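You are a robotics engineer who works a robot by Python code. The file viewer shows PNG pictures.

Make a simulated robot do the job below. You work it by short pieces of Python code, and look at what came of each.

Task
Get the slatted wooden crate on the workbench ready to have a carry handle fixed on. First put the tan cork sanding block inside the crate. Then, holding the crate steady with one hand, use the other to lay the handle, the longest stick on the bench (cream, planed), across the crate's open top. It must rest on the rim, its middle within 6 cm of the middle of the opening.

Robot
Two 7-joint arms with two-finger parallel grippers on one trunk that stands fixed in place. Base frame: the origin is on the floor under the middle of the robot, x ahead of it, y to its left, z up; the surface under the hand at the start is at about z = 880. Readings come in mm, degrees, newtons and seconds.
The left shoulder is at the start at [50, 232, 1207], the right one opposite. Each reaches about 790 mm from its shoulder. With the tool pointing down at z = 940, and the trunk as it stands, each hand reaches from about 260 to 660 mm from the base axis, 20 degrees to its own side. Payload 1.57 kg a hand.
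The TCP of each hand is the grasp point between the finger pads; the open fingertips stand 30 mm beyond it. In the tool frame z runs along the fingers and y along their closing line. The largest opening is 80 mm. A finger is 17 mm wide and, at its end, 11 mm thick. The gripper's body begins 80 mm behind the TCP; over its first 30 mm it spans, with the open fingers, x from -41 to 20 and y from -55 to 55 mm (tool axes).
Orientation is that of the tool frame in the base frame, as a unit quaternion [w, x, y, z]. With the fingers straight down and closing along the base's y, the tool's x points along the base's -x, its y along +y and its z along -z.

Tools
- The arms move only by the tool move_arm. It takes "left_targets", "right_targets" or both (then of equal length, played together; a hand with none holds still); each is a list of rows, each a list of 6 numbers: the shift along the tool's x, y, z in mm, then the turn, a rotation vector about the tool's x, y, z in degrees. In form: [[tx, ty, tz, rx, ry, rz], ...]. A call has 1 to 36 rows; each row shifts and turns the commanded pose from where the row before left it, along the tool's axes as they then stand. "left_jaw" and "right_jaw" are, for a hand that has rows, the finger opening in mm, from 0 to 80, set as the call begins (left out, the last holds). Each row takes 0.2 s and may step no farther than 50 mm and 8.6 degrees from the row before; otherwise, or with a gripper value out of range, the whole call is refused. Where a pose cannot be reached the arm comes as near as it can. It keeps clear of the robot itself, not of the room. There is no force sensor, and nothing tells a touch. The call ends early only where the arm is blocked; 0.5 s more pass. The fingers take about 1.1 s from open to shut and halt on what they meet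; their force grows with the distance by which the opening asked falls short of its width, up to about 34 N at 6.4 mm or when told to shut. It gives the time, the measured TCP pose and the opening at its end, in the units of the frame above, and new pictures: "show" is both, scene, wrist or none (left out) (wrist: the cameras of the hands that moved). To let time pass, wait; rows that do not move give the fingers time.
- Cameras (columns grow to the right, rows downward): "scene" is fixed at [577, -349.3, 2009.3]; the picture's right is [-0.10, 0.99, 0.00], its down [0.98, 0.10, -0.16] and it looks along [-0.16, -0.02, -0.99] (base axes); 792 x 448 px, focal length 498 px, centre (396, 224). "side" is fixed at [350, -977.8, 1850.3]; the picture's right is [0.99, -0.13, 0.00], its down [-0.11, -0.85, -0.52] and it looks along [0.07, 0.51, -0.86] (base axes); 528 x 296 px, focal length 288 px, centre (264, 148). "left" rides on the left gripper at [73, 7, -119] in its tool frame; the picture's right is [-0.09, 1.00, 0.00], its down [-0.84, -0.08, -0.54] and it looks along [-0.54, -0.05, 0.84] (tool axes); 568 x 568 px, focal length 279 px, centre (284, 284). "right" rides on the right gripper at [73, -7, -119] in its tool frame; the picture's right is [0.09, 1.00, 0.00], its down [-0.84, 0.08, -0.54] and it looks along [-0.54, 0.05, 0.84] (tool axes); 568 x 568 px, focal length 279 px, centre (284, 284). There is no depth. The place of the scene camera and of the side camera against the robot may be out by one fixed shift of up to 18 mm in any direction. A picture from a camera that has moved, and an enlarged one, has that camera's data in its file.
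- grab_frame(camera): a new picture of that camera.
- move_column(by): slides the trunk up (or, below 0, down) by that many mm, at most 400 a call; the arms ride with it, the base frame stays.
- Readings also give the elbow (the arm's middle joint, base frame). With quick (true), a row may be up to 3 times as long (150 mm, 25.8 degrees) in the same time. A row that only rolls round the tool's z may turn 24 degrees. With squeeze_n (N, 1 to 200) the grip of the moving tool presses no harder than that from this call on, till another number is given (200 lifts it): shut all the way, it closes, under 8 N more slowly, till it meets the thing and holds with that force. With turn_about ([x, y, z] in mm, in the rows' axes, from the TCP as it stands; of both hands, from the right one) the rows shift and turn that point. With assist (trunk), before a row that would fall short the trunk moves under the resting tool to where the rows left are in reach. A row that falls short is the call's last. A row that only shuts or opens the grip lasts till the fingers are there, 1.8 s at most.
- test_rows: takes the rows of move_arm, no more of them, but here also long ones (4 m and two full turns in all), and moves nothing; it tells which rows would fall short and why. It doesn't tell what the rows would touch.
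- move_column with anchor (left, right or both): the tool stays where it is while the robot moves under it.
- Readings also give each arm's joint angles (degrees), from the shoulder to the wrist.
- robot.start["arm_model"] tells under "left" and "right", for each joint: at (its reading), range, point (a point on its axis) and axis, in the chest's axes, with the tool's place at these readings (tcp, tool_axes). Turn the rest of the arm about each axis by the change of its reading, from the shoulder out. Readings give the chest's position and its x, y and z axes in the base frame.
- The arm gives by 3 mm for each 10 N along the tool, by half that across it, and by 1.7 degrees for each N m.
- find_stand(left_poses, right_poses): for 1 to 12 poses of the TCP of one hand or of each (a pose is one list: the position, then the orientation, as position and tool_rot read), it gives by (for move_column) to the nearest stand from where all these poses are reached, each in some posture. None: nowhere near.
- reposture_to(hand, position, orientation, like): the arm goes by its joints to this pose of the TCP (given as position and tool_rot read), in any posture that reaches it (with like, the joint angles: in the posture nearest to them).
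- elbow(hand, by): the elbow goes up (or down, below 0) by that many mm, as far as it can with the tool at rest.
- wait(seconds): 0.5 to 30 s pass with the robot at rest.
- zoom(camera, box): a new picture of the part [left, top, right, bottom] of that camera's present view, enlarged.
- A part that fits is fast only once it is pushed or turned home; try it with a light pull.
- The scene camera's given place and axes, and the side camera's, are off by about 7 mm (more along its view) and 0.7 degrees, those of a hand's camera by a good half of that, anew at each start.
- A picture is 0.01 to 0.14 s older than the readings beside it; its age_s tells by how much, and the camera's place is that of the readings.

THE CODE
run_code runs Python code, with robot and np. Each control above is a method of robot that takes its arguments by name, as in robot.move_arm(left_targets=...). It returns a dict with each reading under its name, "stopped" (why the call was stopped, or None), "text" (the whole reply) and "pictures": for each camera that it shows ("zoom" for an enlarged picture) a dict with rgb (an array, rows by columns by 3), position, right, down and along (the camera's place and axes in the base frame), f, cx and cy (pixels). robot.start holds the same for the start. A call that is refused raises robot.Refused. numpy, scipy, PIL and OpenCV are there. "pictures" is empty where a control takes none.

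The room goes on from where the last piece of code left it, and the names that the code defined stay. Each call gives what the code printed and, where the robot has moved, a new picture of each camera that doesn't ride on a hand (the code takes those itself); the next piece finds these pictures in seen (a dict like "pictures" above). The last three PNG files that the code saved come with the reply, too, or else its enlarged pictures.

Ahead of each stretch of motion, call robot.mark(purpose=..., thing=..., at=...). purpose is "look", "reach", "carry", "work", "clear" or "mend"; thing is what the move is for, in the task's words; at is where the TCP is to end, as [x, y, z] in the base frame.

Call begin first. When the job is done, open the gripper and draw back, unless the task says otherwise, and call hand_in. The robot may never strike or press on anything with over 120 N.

Request:
begin()

```text
The code runs in /workdir/runs/start0.
clock: 0.0
left_position: [345.3, -28.4, 1295.3]
left_tool_rot: [-0.001, -0.002, 1.0, -0.001]
left_finger_gap: 80.0
left_joint angles: [126.1, 1.9, -76.3, 70.8, -57.9, 113.0, -99.7]
left_elbow: [285.1, 222.2, 1383.0]
right_position: [163.3, -568.9, 1243.4]
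right_tool_rot: [-0.001, 0.0, 1.0, 0.0]
right_finger_gap: 80.1
right_joint angles: [133.8, 10.0, 70.9, 91.8, 46.5, 95.8, 68.4]
right_elbow: [251.9, -299.8, 1408.3]
trunk travel left (down, up): [-375.0, 68.0]
chest position: [0.5, 0.2, 1206.8]
chest axes: [[1.0, 0.0004, 0.0], [-0.0004, 1.0, 0.0], [0.0, 0.0, 1.0]]
at 0 s; pictures: scene, side
```

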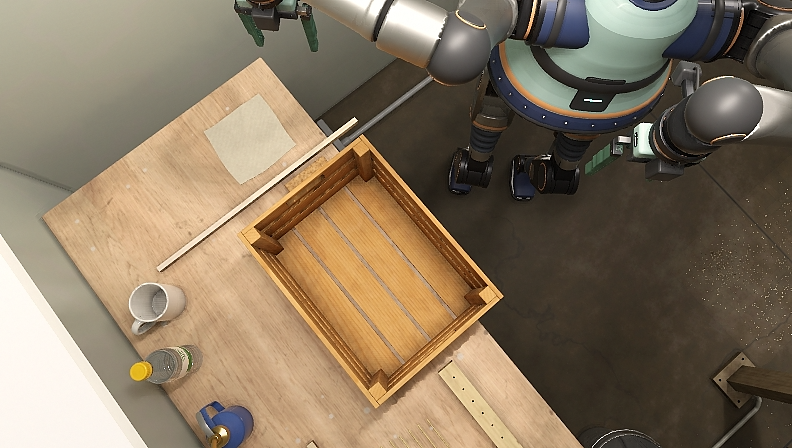

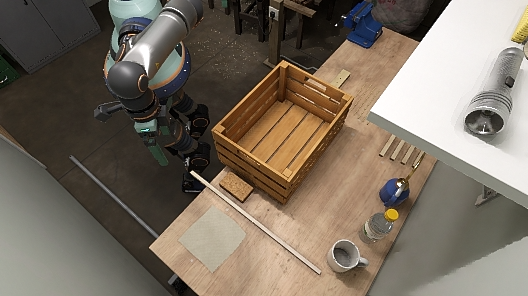

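```python
import json
from PIL import Image
print(robot.start.keys())
print(robot.start['arm_model'])
print(robot.start['text'] if 'text' in robot.start else '')
for k,v in robot.start['pictures'].items():
    print(k,{a:b for a,b in v.items() if a!='rgb'})
S=robot.start['pictures']
def zoom(cam,box,name):
    r=robot.zoom(camera=cam,box=box)
    p=r['pictures']['zoom']
    Image.fromarray(p['rgb']).save(name)
    print(name,p['rgb'].shape,{a:b for a,b in p.items() if a!='rgb'})
    return p
z1=zoom('scene',[130,60,400,300],'z1.png')
z2=zoom('side',[170,130,340,290],'z2.png')
z3=zoom('scene',[220,120,520,420],'z3.png')
```

```text
dict_keys(['stopped', 'text', 'clock', 'left_position', 'left_tool_rot', 'left_finger_gap', 'left_joint angles', 'left_elbow', 'right_position', 'right_tool_rot', 'right_finger_gap', 'right_joint angles', 'right_elbow', 'trunk travel left (down, up)', 'chest position', 'chest axes', 'pictures', 'arm_model'])
{'left': {'at': [126.13, 1.86, -76.34, 70.76, -57.88, 113.02, -99.71], 'range': [[-66.0, 170.0], [-23.0, 147.0], [-147.0, 147.0], [2.0, 144.0], [-164.0, 164.0], [-115.0, 115.0], [-172.0, 172.0]], 'point': [[50.0, 167.7, 0.0], [50.0, 232.1, 0.0], [121.3, 235.0, 52.1], [285.5, 222.2, 177.7], [315.9, 146.6, 223.2], [346.7, -29.0, 299.1], [346.6, -29.1, 244.1]], 'axis': [[0.0, -1.0, 0.0], [-0.5895, 0.0, 0.8077], [-0.8073, -0.0325, -0.5892], [0.5791, -0.236, -0.7804], [-0.1587, 0.9063, -0.3918], [0.9852, 0.1715, -0.0022], [0.002, 0.0011, 1.0]], 'slides': [False, False, False, False, False, False, False], 'tcp': [346.3, -29.3, 89.1], 'tool_axes': [[-1.0, -0.0028, 0.002], [-0.0028, 1.0, -0.0011], [-0.002, -0.0011, -1.0]]}, 'right': {'at': [133.81, 9.97, 70.94, 91.77, 46.47, 95.79, 68.41], 'range': [[-66.0, 170.0], [-23.0, 147.0], [-147.0, 147.0],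 [2.0, 144.0], [-164.0, 164.0], [-115.0, 115.0], [-172.0, 172.0]], 'point': [[50.0, -167.7, 0.0], [50.0, -232.1, 0.0], [112.8, -247.4, 60.2], [252.4, -301.7, 203.2], [233.1, -390.1, 226.2], [162.1, -569.4, 245.8], [162.1, -569.4, 190.8]], 'axis': [[0.0, -1.0, 0.0], [0.6922, 0.0, -0.7217], [0.7108, -0.1732, 0.6818], [0.6135, -0.3216, -0.7212], [-0.3659, -0.9251, 0.1012], [0.9299, -0.3678, 0.0001], [0.0, -0.0003, -1.0]], 'slides': [False, False, False, False, False, False, False], 'tcp': [162.1, -569.5, 35.8], 'tool_axes': [[-1.0, -0.0001, 0.0], [-0.0001, 1.0, -0.0003], [0.0, -0.0003, -1.0]]}}
clock: 0.0
left_position: [345.3, -28.4, 1295.3]
left_tool_rot: [-0.001, -0.002, 1.0, -0.001]
left_finger_gap: 80.0
left_joint angles: [126.1, 1.9, -76.3, 70.8, -57.9, 113.0, -99.7]
left_elbow: [285.1, 222.2, 1383.0]
right_position: [163.3, -568.9, 1243.4]
right_tool_rot: [-0.001, 0.0, 1.0, 0.0]
right_finger_gap: 80.1
right_joint angles: [133.8, 10.0, 70.9, 91.8, 46.5, 95.8, 68.4]
right_elbow: [251.9, -299.8, 1408.3]
trunk travel left (down, up): [-375.0, 68.0]
chest position: [0.5, 0.2, 1206.8]
chest axes: [[1.0, 0.0004, 0.0], [-0.0004, 1.0, 0.0], [0.0, 0.0, 1.0]]
scene {'position': array([ 577. , -349.3, 2009.3]), 'right': array([-0.1049,  0.9945,  0.    ]), 'down': array([ 0.9816,  0.1035, -0.1605]), 'along': array([-0.1596, -0.0168, -0.987 ]), 'f': 497.5, 'cx': 396.0, 'cy': 224.0, 'age_s': 0.062}
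right {'position': array([  89.4, -577.5, 1361.7]), 'right': array([-9.290e-02,  9.957e-01,  2.000e-04]), 'down': array([0.8358, 0.0779, 0.5435]), 'along': array([ 0.5411,  0.0506, -0.8394]), 'f': 279.4, 'cx': 284.0, 'cy': 284.0, 'age_s': 0.045}
left {'position': array([ 272.9,  -22.6, 1414.3]), 'right': array([ 0.088 ,  0.9961, -0.001 ]), 'down': array([ 0.8387, -0.0735,  0.5395]), 'along': array([ 0.5374, -0.0483, -0.842 ]), 'f': 279.4, 'cx': 284.0, 'cy': 284.0, 'age_s': 0.026}
side {'position': array([ 350. , -977.8, 1850.3]), 'right': array([ 0.9918, -0.1281,  0.    ]), 'down': array([-0.1096, -0.8485, -0.5178]), 'along': array([ 0.0663,  0.5135, -0.8555]), 'f': 287.5, 'cx': 264.0, 'cy': 148.0, 'age_s': 0.057}
z1.png (448, 792, 3) {'position': array([ 577. , -349.3, 2009.3]), 'right': array([-0.1049,  0.9945,  0.    ]), 'down': array([ 0.9816,  0.1035, -0.1605]), 'along': array([-0.1596, -0.0168, -0.987 ]), 'f': 928.7, 'cx': 640.5, 'cy': 306.1, 'age_s': 0.062}
z2.png (296, 528, 3) {'position': array([ 350. , -977.8, 1850.3]), 'right': array([ 0.9918, -0.1281,  0.    ]), 'down': array([-0.1096, -0.8485, -0.5178]), 'along': array([ 0.0663,  0.5135, -0.8555]), 'f': 531.8, 'cx': 280.6, 'cy': 33.3, 'age_s': 0.057}
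z3.png (448, 792, 3) {'position': array([ 577. , -349.3, 2009.3]), 'right': array([-0.1049,  0.9945,  0.    ]), 'down': array([ 0.9816,  0.1035, -0.1605]), 'along': array([-0.1596, -0.0168, -0.987 ]), 'f': 743.0, 'cx': 434.8, 'cy': 155.3, 'age_s': 0.062}
at 0 s; pictures: z1.png, z2.png, z3.png
```

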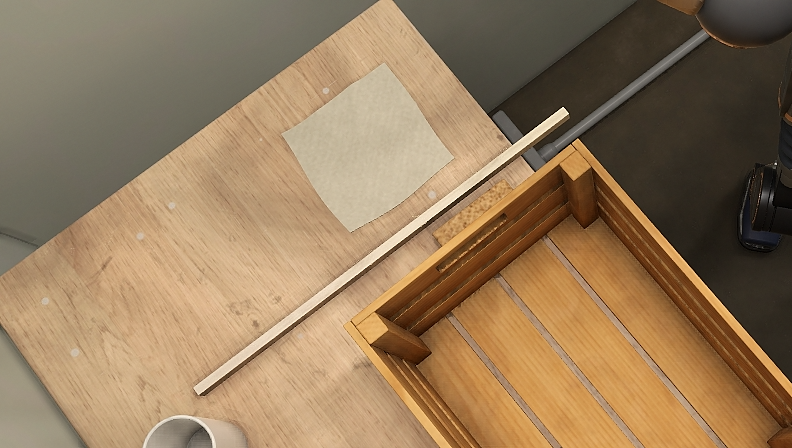

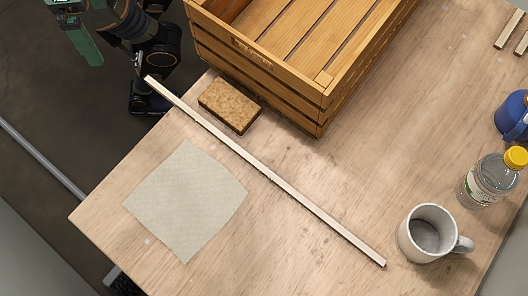

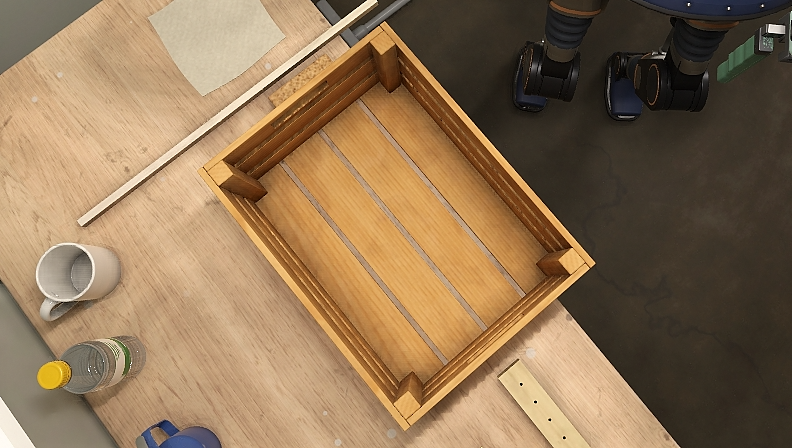

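```python
Image.fromarray(S['left']['rgb']).save('l0.png');Image.fromarray(S['right']['rgb']).save('r0.png')
z4=zoom('side',[205,160,265,210],'z4.png')
```

```text
z4.png (296, 528, 3) {'position': array([ 350. , -977.8, 1850.3]), 'right': array([ 0.9918, -0.1281,  0.    ]), 'down': array([-0.1096, -0.8485, -0.5178]), 'along': array([ 0.0663,  0.5135, -0.8555]), 'f': 1701.9, 'cx': 435.7, 'cy': -71.0, 'age_s': 0.057}
at 0 s; pictures: l0.png, r0.png, z4.png
```

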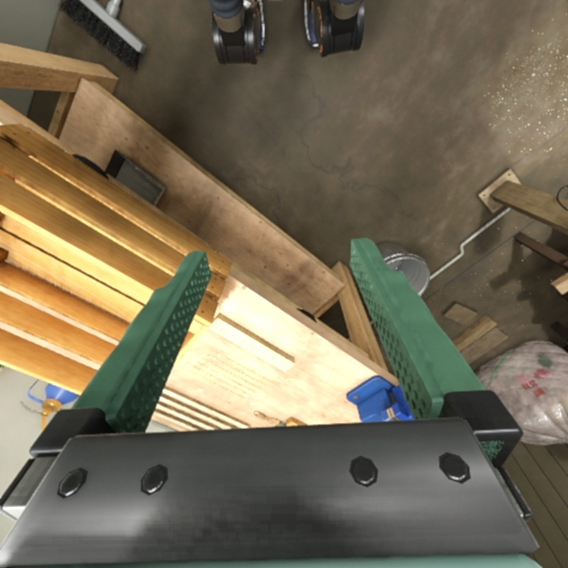

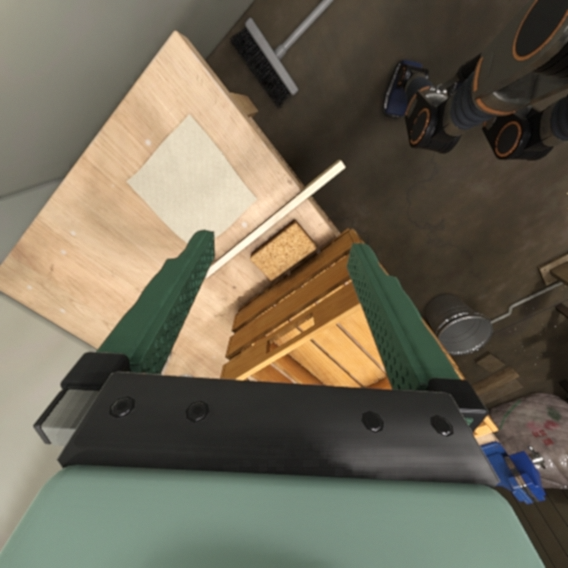

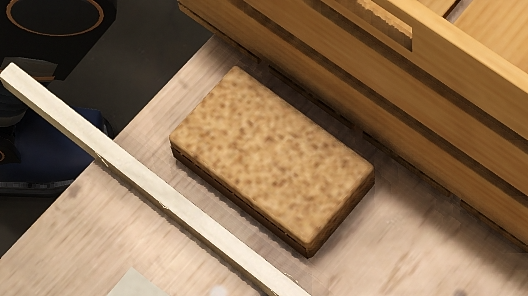

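```python
zr=zoom('right',[200,140,400,340],'zr.png')
zs=zoom('side',[190,45,370,215],'zs.png')
zc=zoom('scene',[270,105,390,210],'zc.png')
```

```text
zr.png (568, 568, 3) {'position': array([  89.4, -577.5, 1361.7]), 'right': array([-9.290e-02,  9.957e-01,  2.000e-04]), 'down': array([0.8358, 0.0779, 0.5435]), 'along': array([ 0.5411,  0.0506, -0.8394]), 'f': 793.5, 'cx': 238.6, 'cy': 409.0, 'age_s': 0.045}
zs.png (296, 528, 3) {'position': array([ 350. , -977.8, 1850.3]), 'right': array([ 0.9918, -0.1281,  0.    ]), 'down': array([-0.1096, -0.8485, -0.5178]), 'along': array([ 0.0663,  0.5135, -0.8555]), 'f': 500.6, 'cx': 236.1, 'cy': 179.3, 'age_s': 0.057}
zc.png (448, 792, 3) {'position': array([ 577. , -349.3, 2009.3]), 'right': array([-0.1049,  0.9945,  0.    ]), 'down': array([ 0.9816,  0.1035, -0.1605]), 'along': array([-0.1596, -0.0168, -0.987 ]), 'f': 2122.8, 'cx': 677.6, 'cy': 507.7, 'age_s': 0.062}
at 0 s; pictures: zr.png, zs.png, zc.png
```

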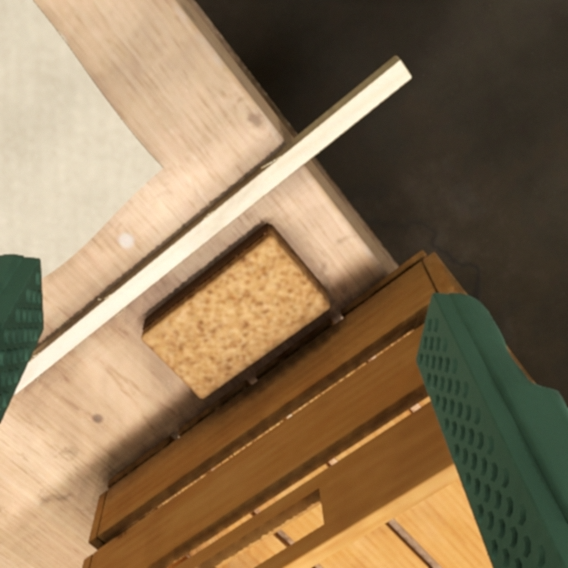

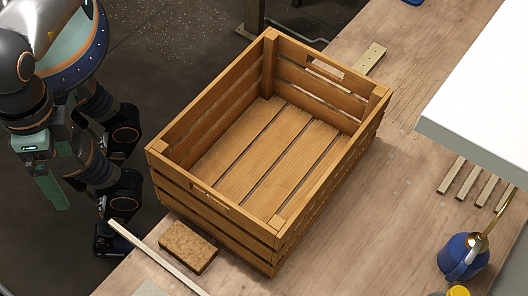

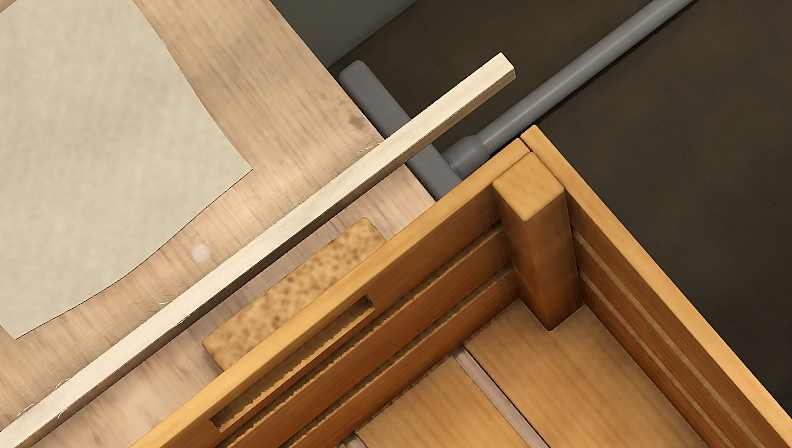

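```python
def ray(p,u,v):
    d=np.array(p['right'])*(u-p['cx'])/p['f']+np.array(p['down'])*(v-p['cy'])/p['f']+np.array(p['along'])
    return np.array(p['position'],float),d/np.linalg.norm(d)
def tri(*obs):
    A=np.zeros((3,3));b=np.zeros(3);rs=[]
    for p,u,v in obs:
        o,d=ray(p,u,v);M=np.eye(3)-np.outer(d,d);A+=M;b+=M@o;rs.append((o,M))
    x=np.linalg.solve(A,b)
    return x.round(1),[round(float(np.linalg.norm(M@(x-o))),1) for o,M in rs]
def onz(p,u,v,z):
    o,d=ray(p,u,v);return (o+d*(z-o[2])/d[2]).round(1)
def proj(p,X):
    d=np.array(X,float)-p['position'];z=d@p['along']
    return np.array([p['cx']+p['f']*(d@p['right'])/z,p['cy']+p['f']*(d@p['down'])/z])
print('stick end',tri((zc,507,60),(z4,7,69),(zr,405,70)), tri((zc,507,60),(z4,7,69)),tri((zc,507,60),(zr,405,70)),tri((z4,7,69),(zr,405,70)))
print('stick far',tri((z1,196,391),(z2,384,262)))
print('C1',tri((z3,385,22),(zs,144,149)))
print('C2',tri((z3,199,170),(zs,279,238)))
print('C3',tri((z3,406,431),(zs,393,91)))
print('C4',tri((z3,596,264),(zs,269,27)))
print('bench corner',tri((S['scene'],261,58),(z2,69,217),(S['right'],176,31)))
print('dot',tri((zc,201,253),(z4,219,291),(zr,126,241)), tri((zc,201,253),(zr,126,241)),tri((z4,219,291),(zr,126,241)))
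print('paper corner',tri((zc,253,169),(z2,187,138),(zr,163,167)))
print('block1',tri((zc,365,217),(z4,168,138),(zr,272,231)),tri((z4,168,138),(zr,272,231)))
print('block2',tri((zc,202,343),(z4,306,245),(zr,142,337)),tri((z4,306,245),(zr,142,337)))
print('block3',tri((z4,375,168),(zr,201,399)))
print('block4',tri((z4,236,65),(zr,332,305)))
```

```text
stick end (array([ 157.5, -484. ,  914.4]), [7.7, 8.1, 1.0]) (array([ 156.8, -484.2,  913. ]), [7.9, 7.9]) (array([ 160.9, -484. ,  906.4]), [3.0, 3.0]) (array([ 154.1, -488.3,  930.4]), [2.3, 2.3])
stick far (array([ 545.1, -873.8,  912.8]), [11.2, 11.2])
C1 (array([ 257.2, -444.7, 1099.1]), [7.3, 7.3])
C2 (array([ 471.1, -650.2, 1099.7]), [8.1, 8.1])
C3 (array([ 752. , -361.2, 1091.9]), [8.4, 8.4])
C4 (array([ 535.2, -153. , 1093.5]), [7.0, 7.0])
bench corner (array([  22.2, -727.3,  893.4]), [8.8, 10.3, 8.0])
dot (array([ 275.5, -634.3,  893.7]), [10.7, 8.3, 4.3]) (array([ 280.5, -637.2,  882.7]), [6.0, 6.0]) (array([ 270. , -631.4,  899.2]), [3.0, 3.0])
paper corner (array([ 227.3, -612.7,  896.5]), [9.5, 6.9, 4.0])
block1 (array([ 252.7, -545.3,  917.5]), [10.2, 7.8, 3.0]) (array([ 247. , -544.5,  925.7]), [1.4, 1.4])
block2 (array([ 329.5, -621. ,  915.5]), [11.2, 8.9, 4.5]) (array([ 323. , -618.2,  921.6]), [3.2, 3.2])
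block3 (array([ 366.4, -577.4,  921.8]), [1.5, 1.5])
block4 (array([ 289.8, -502.8,  927. ]), [0.7, 0.7])
at 0 s; pictures: none, as the robot has not moved
```

```python
za=zoom('scene',[220,0,340,68],'za.png')
zb=zoom('side',[100,90,200,180],'zb.png')
zd=zoom('scene',[570,110,690,190],'zd.png')
```

```text
za.png (448, 792, 3) {'position': array([ 577. , -349.3, 2009.3]), 'right': array([-0.1049,  0.9945,  0.    ]), 'down': array([ 0.9816,  0.1035, -0.1605]), 'along': array([-0.1596, -0.0168, -0.987 ]), 'f': 3277.8, 'cx': 1160.2, 'cy': 1475.8, 'age_s': 0.062}
zb.png (296, 528, 3) {'position': array([ 350. , -977.8, 1850.3]), 'right': array([ 0.9918, -0.1281,  0.    ]), 'down': array([-0.1096, -0.8485, -0.5178]), 'along': array([ 0.0663,  0.5135, -0.8555]), 'f': 945.5, 'cx': 638.9, 'cy': 190.8, 'age_s': 0.057}
zd.png (448, 792, 3) {'position': array([ 577. , -349.3, 2009.3]), 'right': array([-0.1049,  0.9945,  0.    ]), 'down': array([ 0.9816,  0.1035, -0.1605]), 'along': array([-0.1596, -0.0168, -0.987 ]), 'f': 2786.2, 'cx': -914.4, 'cy': 638.4, 'age_s': 0.062}
at 0 s; pictures: za.png, zb.png, zd.png
```

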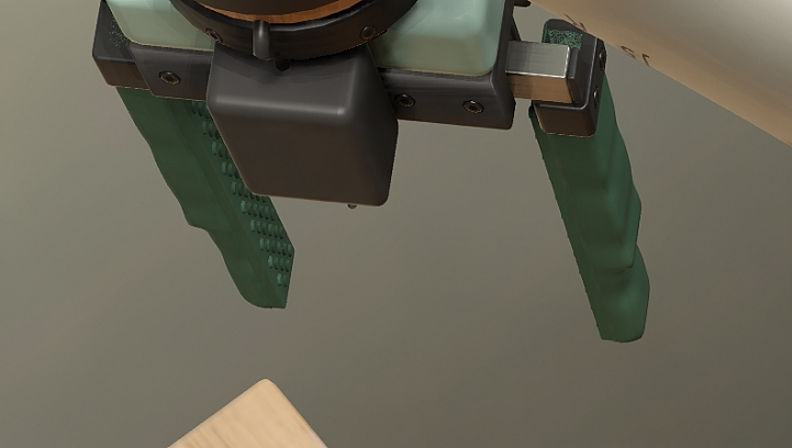

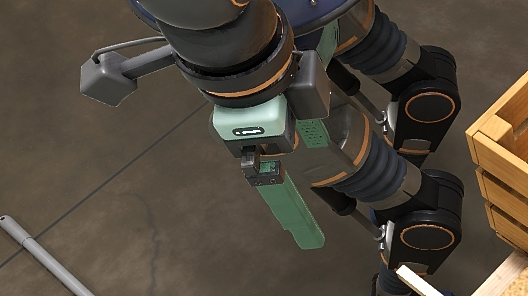

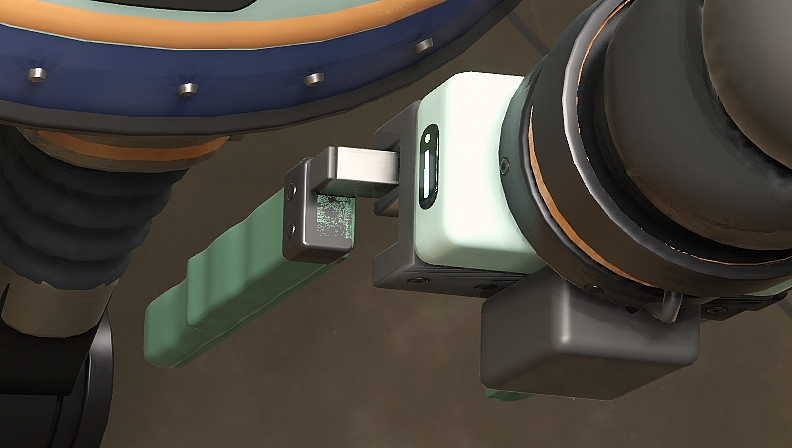

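```python
ze=zoom('left',[100,200,400,440],'ze.png')
zf=zoom('right',[0,10,290,300],'zf.png')
zg=zoom('scene',[380,260,600,448],'zg.png')
```

```text
ze.png (568, 568, 3) {'position': array([ 272.9,  -22.6, 1414.3]), 'right': array([ 0.088 ,  0.9961, -0.001 ]), 'down': array([ 0.8387, -0.0735,  0.5395]), 'along': array([ 0.5374, -0.0483, -0.842 ]), 'f': 529.0, 'cx': 348.4, 'cy': 215.8, 'age_s': 0.026}
zf.png (568, 568, 3) {'position': array([  89.4, -577.5, 1361.7]), 'right': array([-9.290e-02,  9.957e-01,  2.000e-04]), 'down': array([0.8358, 0.0779, 0.5435]), 'along': array([ 0.5411,  0.0506, -0.8394]), 'f': 547.2, 'cx': 556.2, 'cy': 536.7, 'age_s': 0.045}
zg.png (448, 792, 3) {'position': array([ 577. , -349.3, 2009.3]), 'right': array([-0.1049,  0.9945,  0.    ]), 'down': array([ 0.9816,  0.1035, -0.1605]), 'along': array([-0.1596, -0.0168, -0.987 ]), 'f': 1185.6, 'cx': 172.0, 'cy': -85.8, 'age_s': 0.062}
at 0 s; pictures: ze.png, zf.png, zg.png
```

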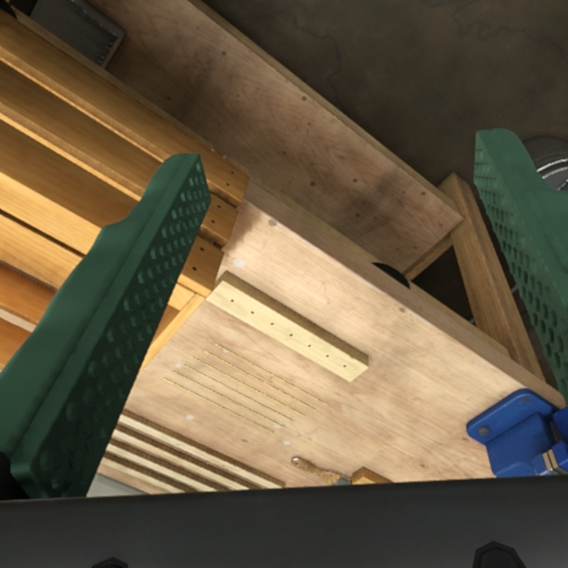

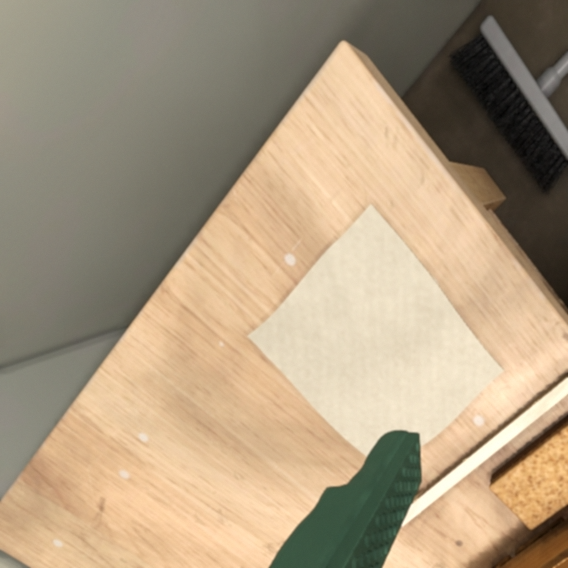

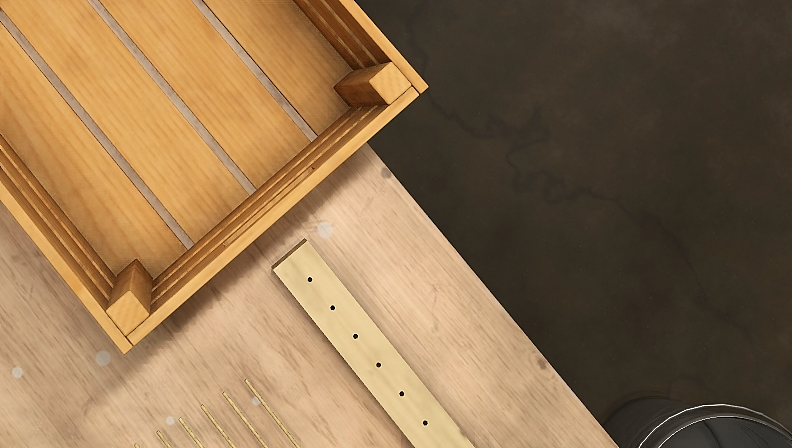

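```python
from scipy.optimize import least_squares
from scipy.spatial.transform import Rotation as Rot
def camname(p):
    for k in S:
        if np.allclose(p['position'],S[k]['position'],atol=0.5): return k
    return p.get('cam')
pts={
'dotA':([(zc,201,253),(z4,219,291),(zr,126,241)],1),
'dotB':([(z1,326,91),(zf,290,260),(z2,147,241)],1),
'dotC':([(z1,172,205),(zf,143,437)],1),
'dotD':([(z1,140,236),(zf,124,474)],1),
'dotE':([(z1,45,301),(zf,58,543)],1),
'corner':([(za,266,377),(zf,344,40),(z2,68,217)],1),
'P1':([(z1,386,63),(zf,371,205),(z2,122,204)],0),
'P2':([(z1,282,134),(zf,248,336),(z2,186,264)],0),
'P3':([(zc,253,169),(zr,163,167),(z2,187,138)],0),
'P4':([(z1,353,232),(z2,249,194)],0),
'dotF':([(zg,324,230),(ze,238,264)],1),
'knot':([(zg,386,173),(ze,272,222)],1),
'h1':([(zg,310,279),(ze,235,299)],0),
'h3':([(zg,355,336),(ze,272,324)],0),
'h6':([(zg,425,423),(ze,326,358)],0),
'C1':([(z3,385,22),(zs,144,149)],0),
'C2':([(z3,199,170),(zs,279,238)],0),
'C3':([(z3,406,431),(zs,393,91)],0),
'C4':([(z3,596,264),(zs,269,27)],0),
'sN':([(zc,507,60),(z4,7,69),(zr,405,70)],0),
'sF':([(z1,196,391),(z2,384,262)],0),
'b1':([(zc,365,217),(z4,168,138),(zr,272,231)],0),
'b2':([(zc,202,343),(z4,306,245),(zr,142,337)],0),
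'b3':([(z4,375,168),(zr,201,399)],0),
'b4':([(z4,236,65),(zr,332,305)],0),
}
def quatR(q): return Rot.from_quat([q[1],q[2],q[3],q[0]]).as_matrix()
st=robot.start
RR=quatR(st['right_tool_rot']);PR=np.array(st['right_position'])
RL=quatR(st['left_tool_rot']);PL=np.array(st['left_position'])
for nm,P,R,ps in (('R',PR,RR,[za,zb,S['right']]),('L',PL,RL,[zd,S['left']])):
  for s in (-1,1):
    X=P+R@np.array([0,s*45.5,30]);print(nm,s,X.round(1),[proj(p,X).round(0) for p in ps])
cams=['scene','side','right','left']
def corr(p,x,cn=None):
    cn=cn or camname(p);i=cams.index(cn)
    dp=x[6*i:6*i+3].copy();dr=x[6*i+3:6*i+6]
    q=dict(p)
    M=np.array([p['right'],p['down'],p['along']]).T
    dpw=M@dp
    if i<2: dpw=dpw+x[24:27]
    M2=M@Rot.from_rotvec(np.radians(dr)).as_matrix()
    q['position']=np.array(p['position'])+dpw;q['right'],q['down'],q['along']=M2.T
    return q
def BA(pts,known=[]):
    names=list(pts)
    X0=np.array([tri(*pts[n][0])[0] for n in names])
    def res(x):
        r=[]
        for i in range(4):
            sp=[4,4,6] if i<2 else [2.3,2.3,3];sr=0.45 if i<2 else 0.25
            r+=list(x[6*i:6*i+3]/sp)+list(x[6*i+3:6*i+6]/sr)
        r+=list(x[24:27]/8)
        r.append((x[27]-880)/10)
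        X=x[28:].reshape(-1,3)
        for n,Xi in zip(names,X):
            for p,u,v in pts[n][0]:
                cn=camname(p);s=0.6*p['f']/S[cn]['f']
                r+=list((proj(corr(p,x),Xi)-[u,v])/s)
            if pts[n][1]: r.append((Xi[2]-x[27])/0.5)
        for p,u,v,Xk,sg in known:
            r+=list((proj(corr(p,x),Xk)-[u,v])/sg)
        return np.array(r)
    x0=np.r_[np.zeros(27),880,X0.ravel()]
    s=least_squares(res,x0,loss='soft_l1',f_scale=2)
    x=s.x
    print('cost',s.cost,'bench',x[27],'shift',x[24:27].round(1));print(x[:24].reshape(4,6).round(2))
    out={}
    for n,Xi in zip(names,x[28:].reshape(-1,3)):
        out[n]=Xi
        print(n,Xi.round(1),[((proj(corr(p,x),Xi)-[u,v])*S[camname(p)]['f']/p['f']).round(1).tolist() for p,u,v in pts[n][0]])
    return x,out
xc,W=BA(pts)
for nm,P,R,ps in (('R',PR,RR,[za,zb,S['right']]),('L',PL,RL,[zd,S['left']])):
  for s in (-1,1):
    X=P+R@np.array([0,s*45.5,30]);print(nm,s,X.round(1),[proj(corr(p,xc),X).round(0) for p in ps])
```

```text
R -1 [ 163.2 -614.4 1213.4] [array([317., 305.]), array([334., 246.]), array([209., 247.])]
R 1 [ 163.2 -523.4 1213.4] [array([663., 339.]), array([338., 147.]), array([363., 259.])]
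L -1 [ 345.4  -74.  1265.4] [array([169., 350.]), array([209., 258.])]
L 1 [ 345.1   17.  1265.2] [array([501., 382.]), array([363., 245.])]
cost 9.634345441269145 bench 878.2358684101847 shift [  4.8  -1.4 -10.7]
[[ 0.08 -0.41  6.07  0.24  0.32  0.16]
 [ 2.03  0.04 -0.27 -0.06  0.42 -0.19]
 [-0.69  0.81 -2.25 -0.1  -0.28 -0.06]
 [ 0.77 -0.78  0.46  0.12  0.11  0.06]]
dotA [ 282.  -635.1  878.3] [[0.1, 0.1], [0.1, 0.3], [0.1, -0.1]]
dotB [ 161.  -787.1  878.2] [[-0.0, -0.1], [0.0, -0.1], [0.4, 0.0]]
dotC [ 327.9 -952.7  878.2] [[-0.0, 0.0], [0.0, -0.0]]
dotD [ 370.4 -984.3  878.2] [[0.1, -0.1], [-0.1, 0.1]]
dotE [  462.2 -1083.1   878.2] [[0.2, -0.0], [-0.2, 0.1]]
corner [  23.6 -728.8  878.2] [[0.2, -0.1], [-0.2, 0.1], [0.0, -0.2]]
P1 [ 116.9 -718.6  878.8] [[-0.7, 0.1], [0.3, -0.2], [0.2, -0.2]]
P2 [ 223.8 -832.3  879.9] [[-0.1, 0.0], [0.1, 0.1], [-0.2, 0.1]]
P3 [ 232.6 -613.2  879.7] [[0.0, 0.1], [0.1, 0.2], [-0.6, 0.4]]
P4 [ 338.2 -727.8  871.4] [[-0.1, 0.3], [-0.5, -0.1]]
dotF [ 671.8 -196.8  878.3] [[-0.3, 0.2], [0.2, -0.3]]
knot [ 614.3 -143.8  878.2] [[-0.1, -0.3], [0.1, 0.3]]
h1 [ 713.8 -207.3  896.9] [[0.3, 0.2], [-0.3, -0.2]]
h3 [ 757.1 -165.1  902.1] [[0.0, 0.0], [-0.0, -0.0]]
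h6 [ 822.2 -100.2  907. ] [[-0.1, -0.0], [0.1, 0.0]]
C1 [ 263.3 -442.3 1083.1] [[0.0, -0.1], [0.1, 0.0]]
C2 [ 477.1 -648.9 1084.5] [[-0.0, 0.0], [-0.0, -0.0]]
C3 [ 757.6 -361.9 1081.7] [[-0.0, 0.0], [-0.0, -0.0]]
C4 [ 542.  -153.4 1082.5] [[-0.0, 0.0], [-0.1, -0.0]]
sN [ 162.1 -481.3  894.5] [[-0.2, 0.2], [-0.1, -0.1], [0.1, -0.1]]
sF [ 551.3 -873.5  895.8] [[0.1, -0.2], [0.4, 0.1]]
b1 [ 258.9 -544.6  900.9] [[0.4, -0.1], [-0.1, 0.3], [-0.1, 0.2]]
b2 [ 336.8 -621.3  903.7] [[0.1, -0.1], [0.4, -0.3], [-0.2, -0.1]]
b3 [ 380.4 -579.6  905. ] [[0.1, -0.1], [-0.1, -0.1]]
b4 [ 303.2 -500.8  902.7] [[0.0, -0.0], [-0.0, -0.0]]
R -1 [ 163.2 -614.4 1213.4] [array([286., 276.]), array([313., 236.]), array([213., 245.])]
R 1 [ 163.2 -523.4 1213.4] [array([639., 310.]), array([319., 137.]), array([364., 258.])]
L -1 [ 345.4  -74.  1265.4] [array([179., 331.]), array([207., 260.])]
L 1 [ 345.1   17.  1265.2] [array([516., 364.]), array([361., 247.])]
at 0 s; pictures: none, as the robot has not moved
```

```python
known=[(za,268,306,PR+RR@[-8.5,-45.5,30],6),(za,622,341,PR+RR@[-8.5,45.5,30],6),(zd,165,362,PL+RL@[-8.5,-45.5,30],6),(zb,312,247,PR+RR@[0,-50,30],3)]
xc,W=BA(pts,known)
C=np.array([W['C%d'%i] for i in (1,2,3,4)])
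cc=C.mean(0)
eL=(C[3]-C[0]+C[2]-C[1]);eL[2]=0;print('len',np.linalg.norm(eL)/2);eL/=np.linalg.norm(eL)
eW=(C[1]-C[0]+C[2]-C[3]);eW[2]=0;print('wid',np.linalg.norm(eW)/2);eW/=np.linalg.norm(eW)
print(cc,eL,eW,eL@eW,np.degrees(np.arctan2(eL[1],eL[0])))
eW=np.array([eL[1],-eL[0],0])
def cf(X): d=np.array(X)-cc;return np.array([d@eL,d@eW,X[2]]).round(1)
for n in ['C1','C2','C3','C4','sN','sF','b1','b2','b3','b4','corner','P3','knot']: print(n,cf(W[n]))
print('stick len',np.linalg.norm(W['sN']-W['sF']))
zh=zoom('side',[215,130,315,210],'zh.png')
zi=zoom('scene',[225,190,325,280],'zi.png')
zj=zoom('side',[280,230,350,290],'zj.png')
```

```text
cost 10.70415846959455 bench 879.3400775768472 shift [  5.1   2.2 -10.4]
[[ 0.49 -0.63  6.73  0.26  0.27  0.15]
 [ 2.36 -0.54 -0.05 -0.11  0.38 -0.19]
 [ 1.16  1.12 -3.16 -0.16 -0.17 -0.03]
 [ 1.56 -0.77  0.56  0.12  0.23  0.04]]
dotA [ 282.  -632.2  879.4] [[-0.0, 0.1], [0.1, 0.3], [0.1, -0.1]]
dotB [ 161.1 -784.1  879.4] [[-0.1, -0.1], [0.1, -0.1], [0.4, 0.0]]
dotC [ 327.9 -949.4  879.3] [[0.0, 0.0], [-0.0, -0.0]]
dotD [ 370.4 -980.9  879.3] [[0.1, -0.1], [-0.1, 0.1]]
dotE [  462.1 -1079.6   879.3] [[0.3, 0.0], [-0.3, 0.2]]
corner [  23.8 -725.9  879.3] [[0.2, -0.1], [-0.2, 0.1], [0.0, -0.2]]
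P1 [ 117.  -715.7  880.1] [[-0.7, 0.0], [0.3, -0.2], [0.2, -0.2]]
P2 [ 223.8 -829.2  881. ] [[-0.1, 0.0], [0.1, 0.1], [-0.3, 0.1]]
P3 [ 232.6 -610.3  880.8] [[-0.0, 0.1], [0.2, 0.2], [-0.6, 0.4]]
P4 [ 338.2 -724.7  872.5] [[-0.1, 0.3], [-0.5, -0.1]]
dotF [ 671.2 -194.1  879.4] [[-0.3, 0.2], [0.3, -0.3]]
knot [ 613.8 -141.3  879.3] [[-0.1, -0.3], [0.2, 0.3]]
h1 [ 713.2 -204.6  898. ] [[0.2, 0.2], [-0.3, -0.2]]
h3 [ 756.4 -162.4  903.1] [[0.0, 0.0], [-0.0, -0.0]]
h6 [821.3 -97.6 908. ] [[-0.1, -0.0], [0.1, 0.1]]
C1 [ 263.3 -439.3 1083.8] [[0.0, -0.1], [0.1, 0.0]]
C2 [ 477.  -645.6 1085.2] [[-0.0, 0.0], [-0.0, -0.0]]
C3 [ 757.1 -358.8 1081.9] [[-0.0, 0.0], [-0.0, -0.0]]
C4 [ 541.6 -150.5 1082.7] [[-0.0, 0.0], [-0.1, -0.0]]
sN [ 162.1 -478.5  895.5] [[-0.2, 0.2], [-0.1, -0.1], [0.1, -0.1]]
sF [ 551.1 -870.2  896.9] [[0.1, -0.2], [0.4, 0.1]]
b1 [ 258.9 -541.7  902. ] [[0.3, -0.1], [-0.1, 0.3], [-0.1, 0.2]]
b2 [ 336.8 -618.4  904.9] [[0.0, -0.1], [0.4, -0.3], [-0.1, -0.2]]
b3 [ 380.3 -576.7  906.4] [[0.1, -0.1], [-0.1, -0.1]]
b4 [ 303.2 -498.   904. ] [[0.0, -0.0], [-0.0, -0.0]]
len 400.9935084972031
wid 298.3910940002229
[ 509.76372157 -398.53507015 1083.43068811] [0.6963505  0.71770187 0.        ] [ 0.71915805 -0.69484653  0.        ] 0.002093415804332227 45.865067437082644
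C1 [-200.9 -148.5 1083.8]
C2 [-200.1  148.5 1085.2]
C3 [ 200.8  149.9 1081.9]
C4 [ 200.2 -149.9 1082.7]
sN [-299.5 -193.9  895.5]
sF [-309.7  358.1  896.9]
b1 [-277.5  -80.3  902. ]
b2 [-278.2   28.9  904.9]
b3 [-218.    31.2  906.4]
b4 [-215.2  -79.   904. ]
corner [-573.4 -120.9  879.3]
P3 [-345.   -51.5  880.8]
knot [ 257.1 -104.5  879.3]
stick len 552.0526539655467
zh.png (296, 528, 3) {'position': array([ 350. , -977.8, 1850.3]), 'right': array([ 0.9918, -0.1281,  0.    ]), 'down': array([-0.1096, -0.8485, -0.5178]), 'along': array([ 0.0663,  0.5135, -0.8555]), 'f': 1063.7, 'cx': 260.3, 'cy': 66.6, 'age_s': 0.057}
zi.png (448, 792, 3) {'position': array([ 577. , -349.3, 2009.3]), 'right': array([-0.1049,  0.9945,  0.    ]), 'down': array([ 0.9816,  0.1035, -0.1605]), 'along': array([-0.1596, -0.0168, -0.987 ]), 'f': 2476.6, 'cx': 998.3, 'cy': 169.2, 'age_s': 0.062}
zj.png (296, 528, 3) {'position': array([ 350. , -977.8, 1850.3]), 'right': array([ 0.9918, -0.1281,  0.    ]), 'down': array([-0.1096, -0.8485, -0.5178]), 'along': array([ 0.0663,  0.5135, -0.8555]), 'f': 1418.2, 'cx': 12.4, 'cy': -404.5, 'age_s': 0.057}
at 0 s; pictures: zh.png, zi.png, zj.png
```

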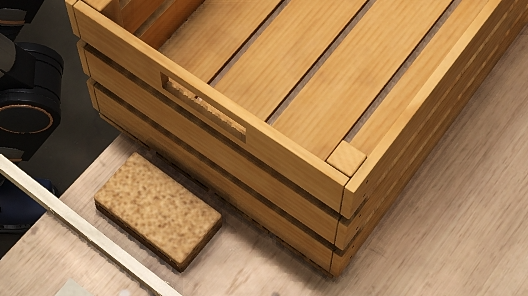

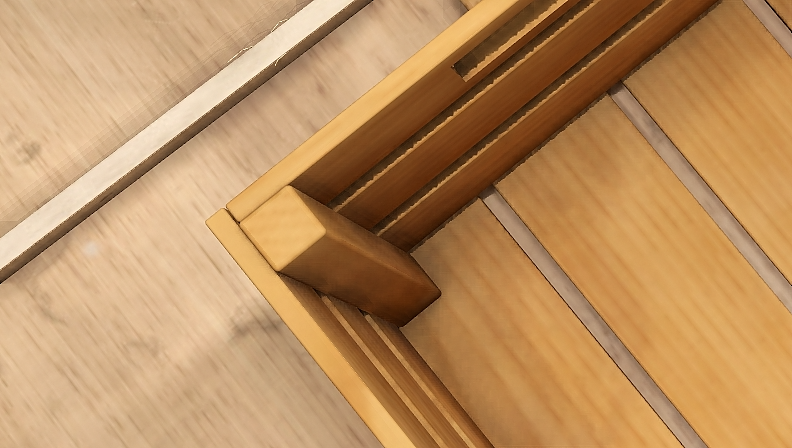

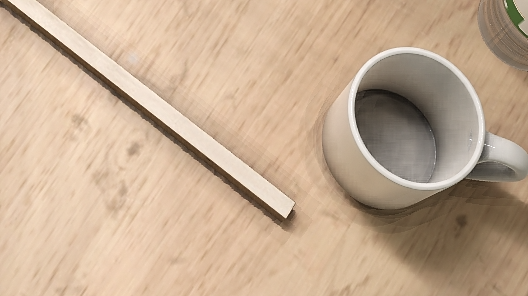

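```python
zk=zoom('right',[20,200,290,470],'zk.png')
zl=zoom('right',[300,220,550,470],'zl.png')
zm=zoom('scene',[220,0,360,40],'zm.png')
```

```text
zk.png (568, 568, 3) {'position': array([  89.4, -577.5, 1361.7]), 'right': array([-9.290e-02,  9.957e-01,  2.000e-04]), 'down': array([0.8358, 0.0779, 0.5435]), 'along': array([ 0.5411,  0.0506, -0.8394]), 'f': 587.8, 'cx': 555.4, 'cy': 176.7, 'age_s': 0.045}
zl.png (568, 568, 3) {'position': array([  89.4, -577.5, 1361.7]), 'right': array([-9.290e-02,  9.957e-01,  2.000e-04]), 'down': array([0.8358, 0.0779, 0.5435]), 'along': array([ 0.5411,  0.0506, -0.8394]), 'f': 634.8, 'cx': -36.4, 'cy': 145.4, 'age_s': 0.045}
zm.png (448, 792, 3) {'position': array([ 577. , -349.3, 2009.3]), 'right': array([-0.1049,  0.9945,  0.    ]), 'down': array([ 0.9816,  0.1035, -0.1605]), 'along': array([-0.1596, -0.0168, -0.987 ]), 'f': 2814.6, 'cx': 995.7, 'cy': 1267.2, 'age_s': 0.062}
at 0 s; pictures: zk.png, zl.png, zm.png
```

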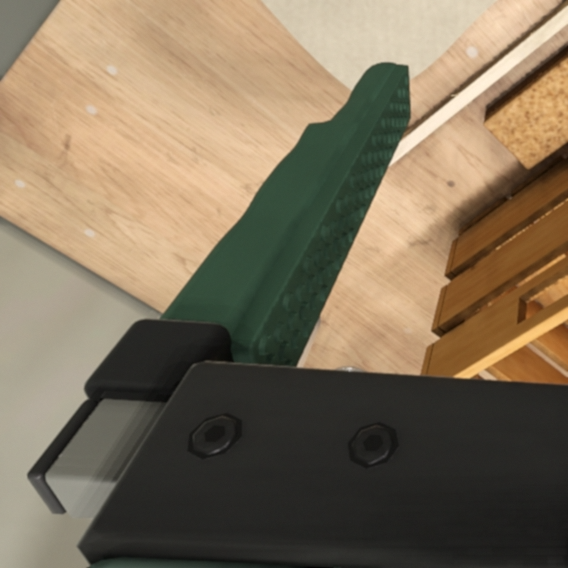

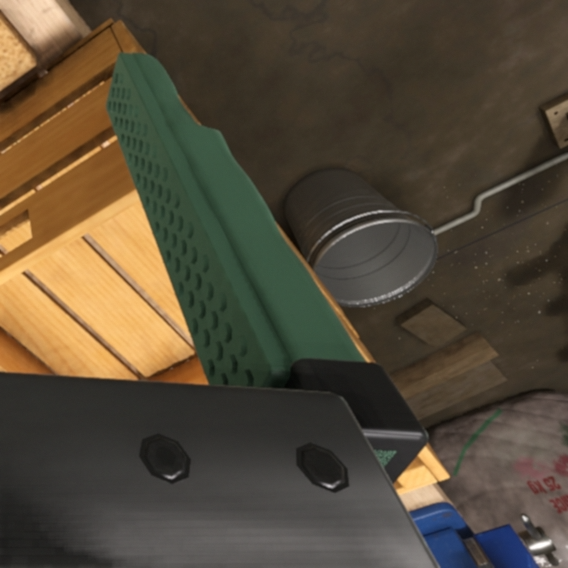

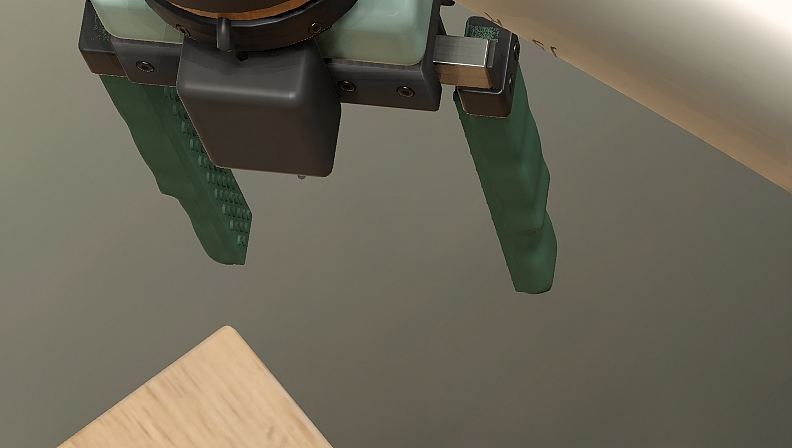

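```python
def tool_pt(p,u,v,axis,val,P=PR,R=RR):
    o,d=ray(corr(p,xc),u,v);o=R.T@(o-P);d=R.T@d
    return (o+d*(val-o[axis])/d[axis]).round(1)
print('-y finger outer')
for uv in [(375,65),(358,85),(345,105),(330,121),(309,124),(295,148),(260,186),(240,220),(200,265),(162,317),(140,321),(85,390),(28,475)]:
    print(uv,tool_pt(zk,*uv,0,8.5))
print('-y inner');
for uv in [(408,66),(400,68),(250,345)]: print(uv,tool_pt(zk,*uv,0,8.5))
print('+y finger outer')
for uv in [(153,56),(168,75),(182,105),(200,126),(218,130),(235,160),(275,215),(300,262),(365,360),(378,364),(428,437)]:
    print(uv,tool_pt(zl,*uv,0,8.5))
print('+y inner')
for uv in [(120,54),(260,360)]: print(uv,tool_pt(zl,*uv,0,8.5))
print('body', tool_pt(zk,192,364,0,20),tool_pt(zk,80,548,0,20),tool_pt(zl,340,394,0,20))
# side view of right gripper, plane y=-40 / 0
for uv in [(212,125),(287,97),(292,148),(228,158),(245,185),(283,183),(300,246),(324,245)]:
    print('side',uv,tool_pt(zb,*uv,1,-40))
for uv in [(85,62),(80,92),(115,107),(137,87),(125,55),(300,55),(328,110),(290,120),(185,55),(292,50)]:
    print('side0',uv,tool_pt(zb,*uv,1,-10))
for uv in [(210,115),(395,125),(250,195),(385,205),(95,55),(512,125),(490,70),(597,132)]:
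    print('sc',uv,tool_pt(za,*uv,0,-20),tool_pt(za,*uv,0,-50))
```

```text
-y finger outer
(375, 65) [  8.5 -51.2  29.2]
(358, 85) [  8.5 -52.1  15.9]
(345, 105) [  8.5 -51.9   4.5]
(330, 121) [  8.5 -52.8  -3.7]
(309, 124) [  8.5 -56.7  -5.8]
(295, 148) [  8.5 -56.  -16.2]
(260, 186) [  8.5 -57.2 -30.5]
(240, 220) [  8.5 -56.3 -40.8]
(200, 265) [  8.5 -57.2 -52.4]
(162, 317) [  8.5 -57.1 -63.3]
(140, 321) [  8.5 -59.5 -64.2]
(85, 390) [  8.5 -59.6 -75.5]
(28, 475) [  8.5 -58.5 -86.2]
-y inner
(408, 66) [  8.5 -42.5  30.4]
(400, 68) [  8.5 -44.3  28.6]
(250, 345) [  8.5 -43.3 -67.1]
+y finger outer
(153, 56) [ 8.5 47.9 30.4]
(168, 75) [ 8.5 49.  19.7]
(182, 105) [ 8.5 48.1  4.5]
(200, 126) [ 8.5 49.5 -4.4]
(218, 130) [ 8.5 53.1 -5.5]
(235, 160) [  8.5  52.7 -16.9]
(275, 215) [  8.5  53.7 -33.9]
(300, 262) [  8.5  52.9 -45.9]
(365, 360) [  8.5  53.4 -64.9]
(378, 364) [  8.5  54.9 -65.4]
(428, 437) [  8.5  55.2 -76. ]
+y inner
(120, 54) [ 8.5 39.  29.9]
(260, 360) [  8.5  38.2 -66. ]
body [ 20.  -41.9 -79.5] [ 20.  -41.5 -98. ] [ 20.   37.5 -79.4]
side (212, 125) [  20.6  -40.  -116.1]
side (287, 97) [ -31.   -40.  -136.4]
side (292, 148) [-18.1 -40.  -83.4]
side (228, 158) [ 23.9 -40.  -79.4]
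side (245, 185) [ 24.5 -40.  -45.9]
side (283, 183) [ -0.1 -40.  -43.5]
side (300, 246) [ 14.5 -40.   45.5]
side (324, 245) [ -2.9 -40.   48. ]
side0 (85, 62) [  85.   -10.  -150.2]
side0 (80, 92) [ 100.9  -10.  -123.2]
side0 (115, 107) [  87.9  -10.  -105.3]
side0 (137, 87) [  66.7  -10.  -122.8]
side0 (125, 55) [  60.6  -10.  -153.1]
side0 (300, 55) [ -37.7  -10.  -138.6]
side0 (328, 110) [-39.2 -10.  -80.7]
side0 (290, 120) [-12.2 -10.  -73.8]
side0 (185, 55) [  27.6  -10.  -148.2]
side0 (292, 50) [ -34.5  -10.  -143.8]
sc (210, 115) [-20.  -28.8 -76.6] [ -50.    -9.7 -127.7]
sc (395, 125) [-20.   13.6 -79.8] [ -50.    29.4 -130.6]
sc (250, 195) [-20.  -28.6 -44.1] [-50.   -9.6 -97.6]
sc (385, 205) [-20.    3.4 -45.5] [-50.   20.  -98.9]
sc (95, 55) [-20.  -48.5 -96.1] [ -50.   -27.9 -145.7]
sc (512, 125) [-20.   40.7 -84.4] [ -50.    54.4 -134.8]
sc (490, 70) [ -20.    39.9 -104.9] [ -50.    53.7 -153.9]
sc (597, 132) [-20.   59.6 -84.9] [ -50.    71.9 -135.3]
at 0 s; pictures: none, as the robot has not moved
```

```python
from scipy.interpolate import PchipInterpolator, CubicSpline
ez=np.array([0,0,1.])
def B(L,Wd,z): return np.array([cc[0],cc[1],0])+L*eL+Wd*eW+z*ez
def ori(lean=0,pitch=0,yaw=0):
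    # tool y along +eL, x along -eW, z down. lean: hand body goes toward -L; pitch: hand body toward -W
    R0=np.array([-eW,eL,-ez]).T
    R=Rot.from_rotvec(np.radians(yaw)*ez).as_matrix()@R0
    R=R@Rot.from_rotvec([np.radians(-lean),0,0]).as_matrix()@Rot.from_rotvec([0,np.radians(-pitch),0]).as_matrix()
    return R
Rg=ori(8);print('z axis in L,W',Rg[:,2]@eL,Rg[:,2]@eW, np.linalg.det(Rg)); Rt=ori(0,30);print(Rt[:,2]@eL,Rt[:,2]@eW)
def Rq(R):
    q=Rot.from_matrix(R).as_quat();return [q[3],q[0],q[1],q[2]]
cmd={'right':(PR.copy(),RR.copy()),'left':(PL.copy(),RL.copy())}
def rows_from(P,R,poses):
    rows=[]
    for p,r in poses:
        rows.append([float(a) for a in np.r_[R.T@(p-P),np.degrees(Rot.from_matrix(R.T@r).as_rotvec())]]);P,R=p,r
    return rows
def smooth(t): return t*t*(3-2*t)
def bez(ctrl,t):
    c=[np.array(a,float) for a in ctrl]
    while len(c)>1: c=[(1-t)*a+t*b for a,b in zip(c[:-1],c[1:])]
    return c[0]
def path(ctrl,R0,R1,n,r0=0,r1=1,ease=0.7):
    ts=np.linspace(0,1,400);Q=np.array([bez(ctrl,t) for t in ts]);s=np.r_[0,np.cumsum(np.linalg.norm(np.diff(Q,axis=0),axis=1))]
    s=s/s[-1] if s[-1]>0 else ts
    rv=Rot.from_matrix(R0.T@R1).as_rotvec();out=[]
    for i in range(1,n+1):
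        t=i/n;u=ease*smooth(t)+(1-ease)*t
        p=np.array([np.interp(u,s,Q[:,k]) for k in range(3)])
        w=np.clip((t-r0)/(r1-r0),0,1);w=0.5*smooth(w)+0.5*w
        out.append((p,R0@Rot.from_rotvec(rv*w).as_matrix()))
    return out
def stats(rows):
    a=np.array(rows);return len(a),np.linalg.norm(a[:,:3],axis=1).max().round(1),np.linalg.norm(a[:,3:],axis=1).max().round(1)
def fk(hand,q,chest=np.array([0.5,0.2,1206.8])):
    m=st['arm_model'][hand];R=np.eye(3);t=np.zeros(3);P=[]
    for i in range(7):
        p=np.array(m['point'][i]);a=np.array(m['axis'][i]);a/=np.linalg.norm(a)
        P.append(R@p+t+chest)
        Ri=Rot.from_rotvec(a*np.radians(q[i]-m['at'][i])).as_matrix()
        t=R@(p-Ri@p)+t;R=R@Ri
    return np.array(P),R@np.array(m['tcp'])+t+chest,R@np.array(m['tool_axes']).T
last=st
def go(right=None,left=None,**kw):
    global last
    a=dict(kw)
    if right is not None: a['right_targets']=rows_from(*cmd['right'],right)
    if left is not None: a['left_targets']=rows_from(*cmd['left'],left)
    r=robot.move_arm(**a);last=r
    print(r['text'])
    for h,ps in (('right',right),('left',left)):
        if ps is not None:
            cmd[h]=ps[-1]
            P=np.array(r[h+'_position']);R=quatR(r[h+'_tool_rot'])
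            print(h,'cf',cf(P),'cmd',cf(ps[-1][0]),'rot err',np.degrees(Rot.from_matrix(ps[-1][1].T@R).as_rotvec()).round(2),'elbow cf',cf(r[h+'_elbow']))
    return r
tipC=B(-249,-22,887)   # point between the fingertips at the grasp
G=tipC-30*Rg[:,2]
H=G-75*Rg[:,2]
print(cf(PR),cf(G),cf(H),G,H)
p1=path([PR,B(-300,-25,1170),H-60*Rg[:,2],H],RR,Rg,11,0,0.75)
rows=rows_from(PR,RR,p1);print(stats(rows))
for p,r in p1: print(cf(p))
print(robot.test_rows(right_targets=rows+rows_from(H,Rg,[(G,Rg)]))['text'])
```

```text
z axis in L,W 0.13917310096006544 9.215988752768885e-18 0.9999999999999997
1.1308437737608914e-17 0.4999999999999999
[-363.5 -130.  1243.4] [-253.2  -22.   916.7] [-263.6  -22.   991. ] [ 317.67560798 -564.91966975  916.70804206] [ 310.40711359 -572.4110294   990.97814722]
(11, np.float64(37.3), np.float64(6.7))
[-357.6 -120.4 1236.3]
[-348.  -105.3 1223.7]
[-335.8  -87.1 1205.2]
[-322.1  -68.5 1180.9]
[-308.2  -51.9 1151.7]
[-295.4  -38.9 1119.1]
[-284.5  -30.  1085.6]
[-275.8  -25.  1053.6]
[-269.6  -22.7 1025.7]
[-265.6  -22.1 1004.1]
[-263.6  -22.   991. ]
every row is in reach
at 0 s; pictures: scene, side
```

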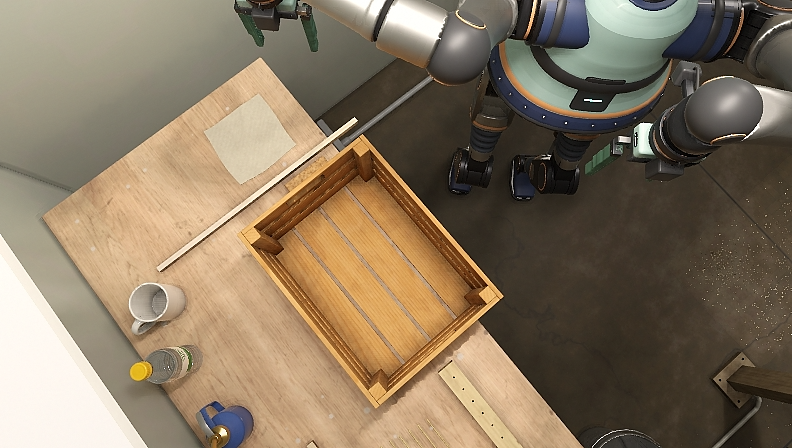

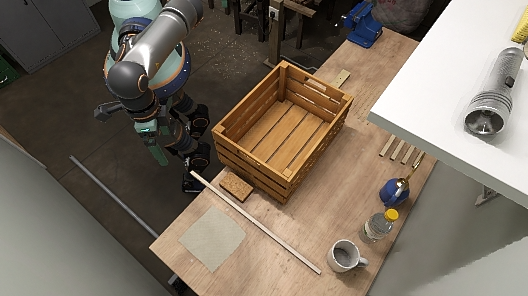

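```python
robot.mark(purpose='reach',thing='tan cork sanding block',at=G.round(0).tolist())
r=go(right=p1,right_jaw=72,show='wrist')
h1=r['pictures']['right'];h1['cam']='right'
Image.fromarray(h1['rgb']).save('h1.png')
print({a:b for a,b in h1.items() if a!='rgb'})
hz=zoom('right',[170,130,400,360],'hz.png');hz['cam']='right'
```

```text
clock: 2.6
left_position: [345.3, -28.4, 1295.4]
left_tool_rot: [-0.001, -0.002, 1.0, -0.001]
left_finger_gap: 80.0
left_joint angles: [126.1, 1.9, -76.4, 70.9, -57.9, 113.0, -99.6]
left_elbow: [285.2, 222.7, 1387.2]
right_position: [307.9, -574.8, 991.3]
right_tool_rot: [0.027, 0.373, 0.925, 0.065]
right_finger_gap: 71.9
right_joint angles: [102.1, 13.6, 101.0, 90.9, 82.4, 83.0, 121.2]
right_elbow: [325.6, -321.1, 1260.4]
right joints allow a turn about the tool's z of: [50.0, -360.0]
trunk travel left (down, up): [-375.0, 68.0]
chest position: [0.6, 0.4, 1206.8]
chest axes: [[1.0, 0.0, 0.0], [0.0, 1.0, 0.0], [0.0, 0.0, 1.0]]
right cf [-267.1  -22.1  991.3] cmd [-263.6  -22.   991. ] rot err [-0.07 -0.05 -0.22] elbow cf [ -72.7 -186.1 1260.4]
{'position': array([ 240.2, -542.3, 1108.3]), 'right': array([0.6181, 0.7739, 0.1384]), 'down': array([ 0.6039, -0.58  ,  0.5467]), 'along': array([ 0.5033, -0.2544, -0.8258]), 'f': 279.4, 'cx': 284.0, 'cy': 284.0, 'age_s': 0.034, 'cam': 'right'}
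hz.png (568, 568, 3) {'position': array([ 240.2, -542.3, 1108.3]), 'right': array([0.6181, 0.7739, 0.1384]), 'down': array([ 0.6039, -0.58  ,  0.5467]), 'along': array([ 0.5033, -0.2544, -0.8258]), 'f': 690.0, 'cx': 281.5, 'cy': 380.3, 'age_s': 0.034}
at 3 s; pictures: scene, side, h1.png, hz.png
```

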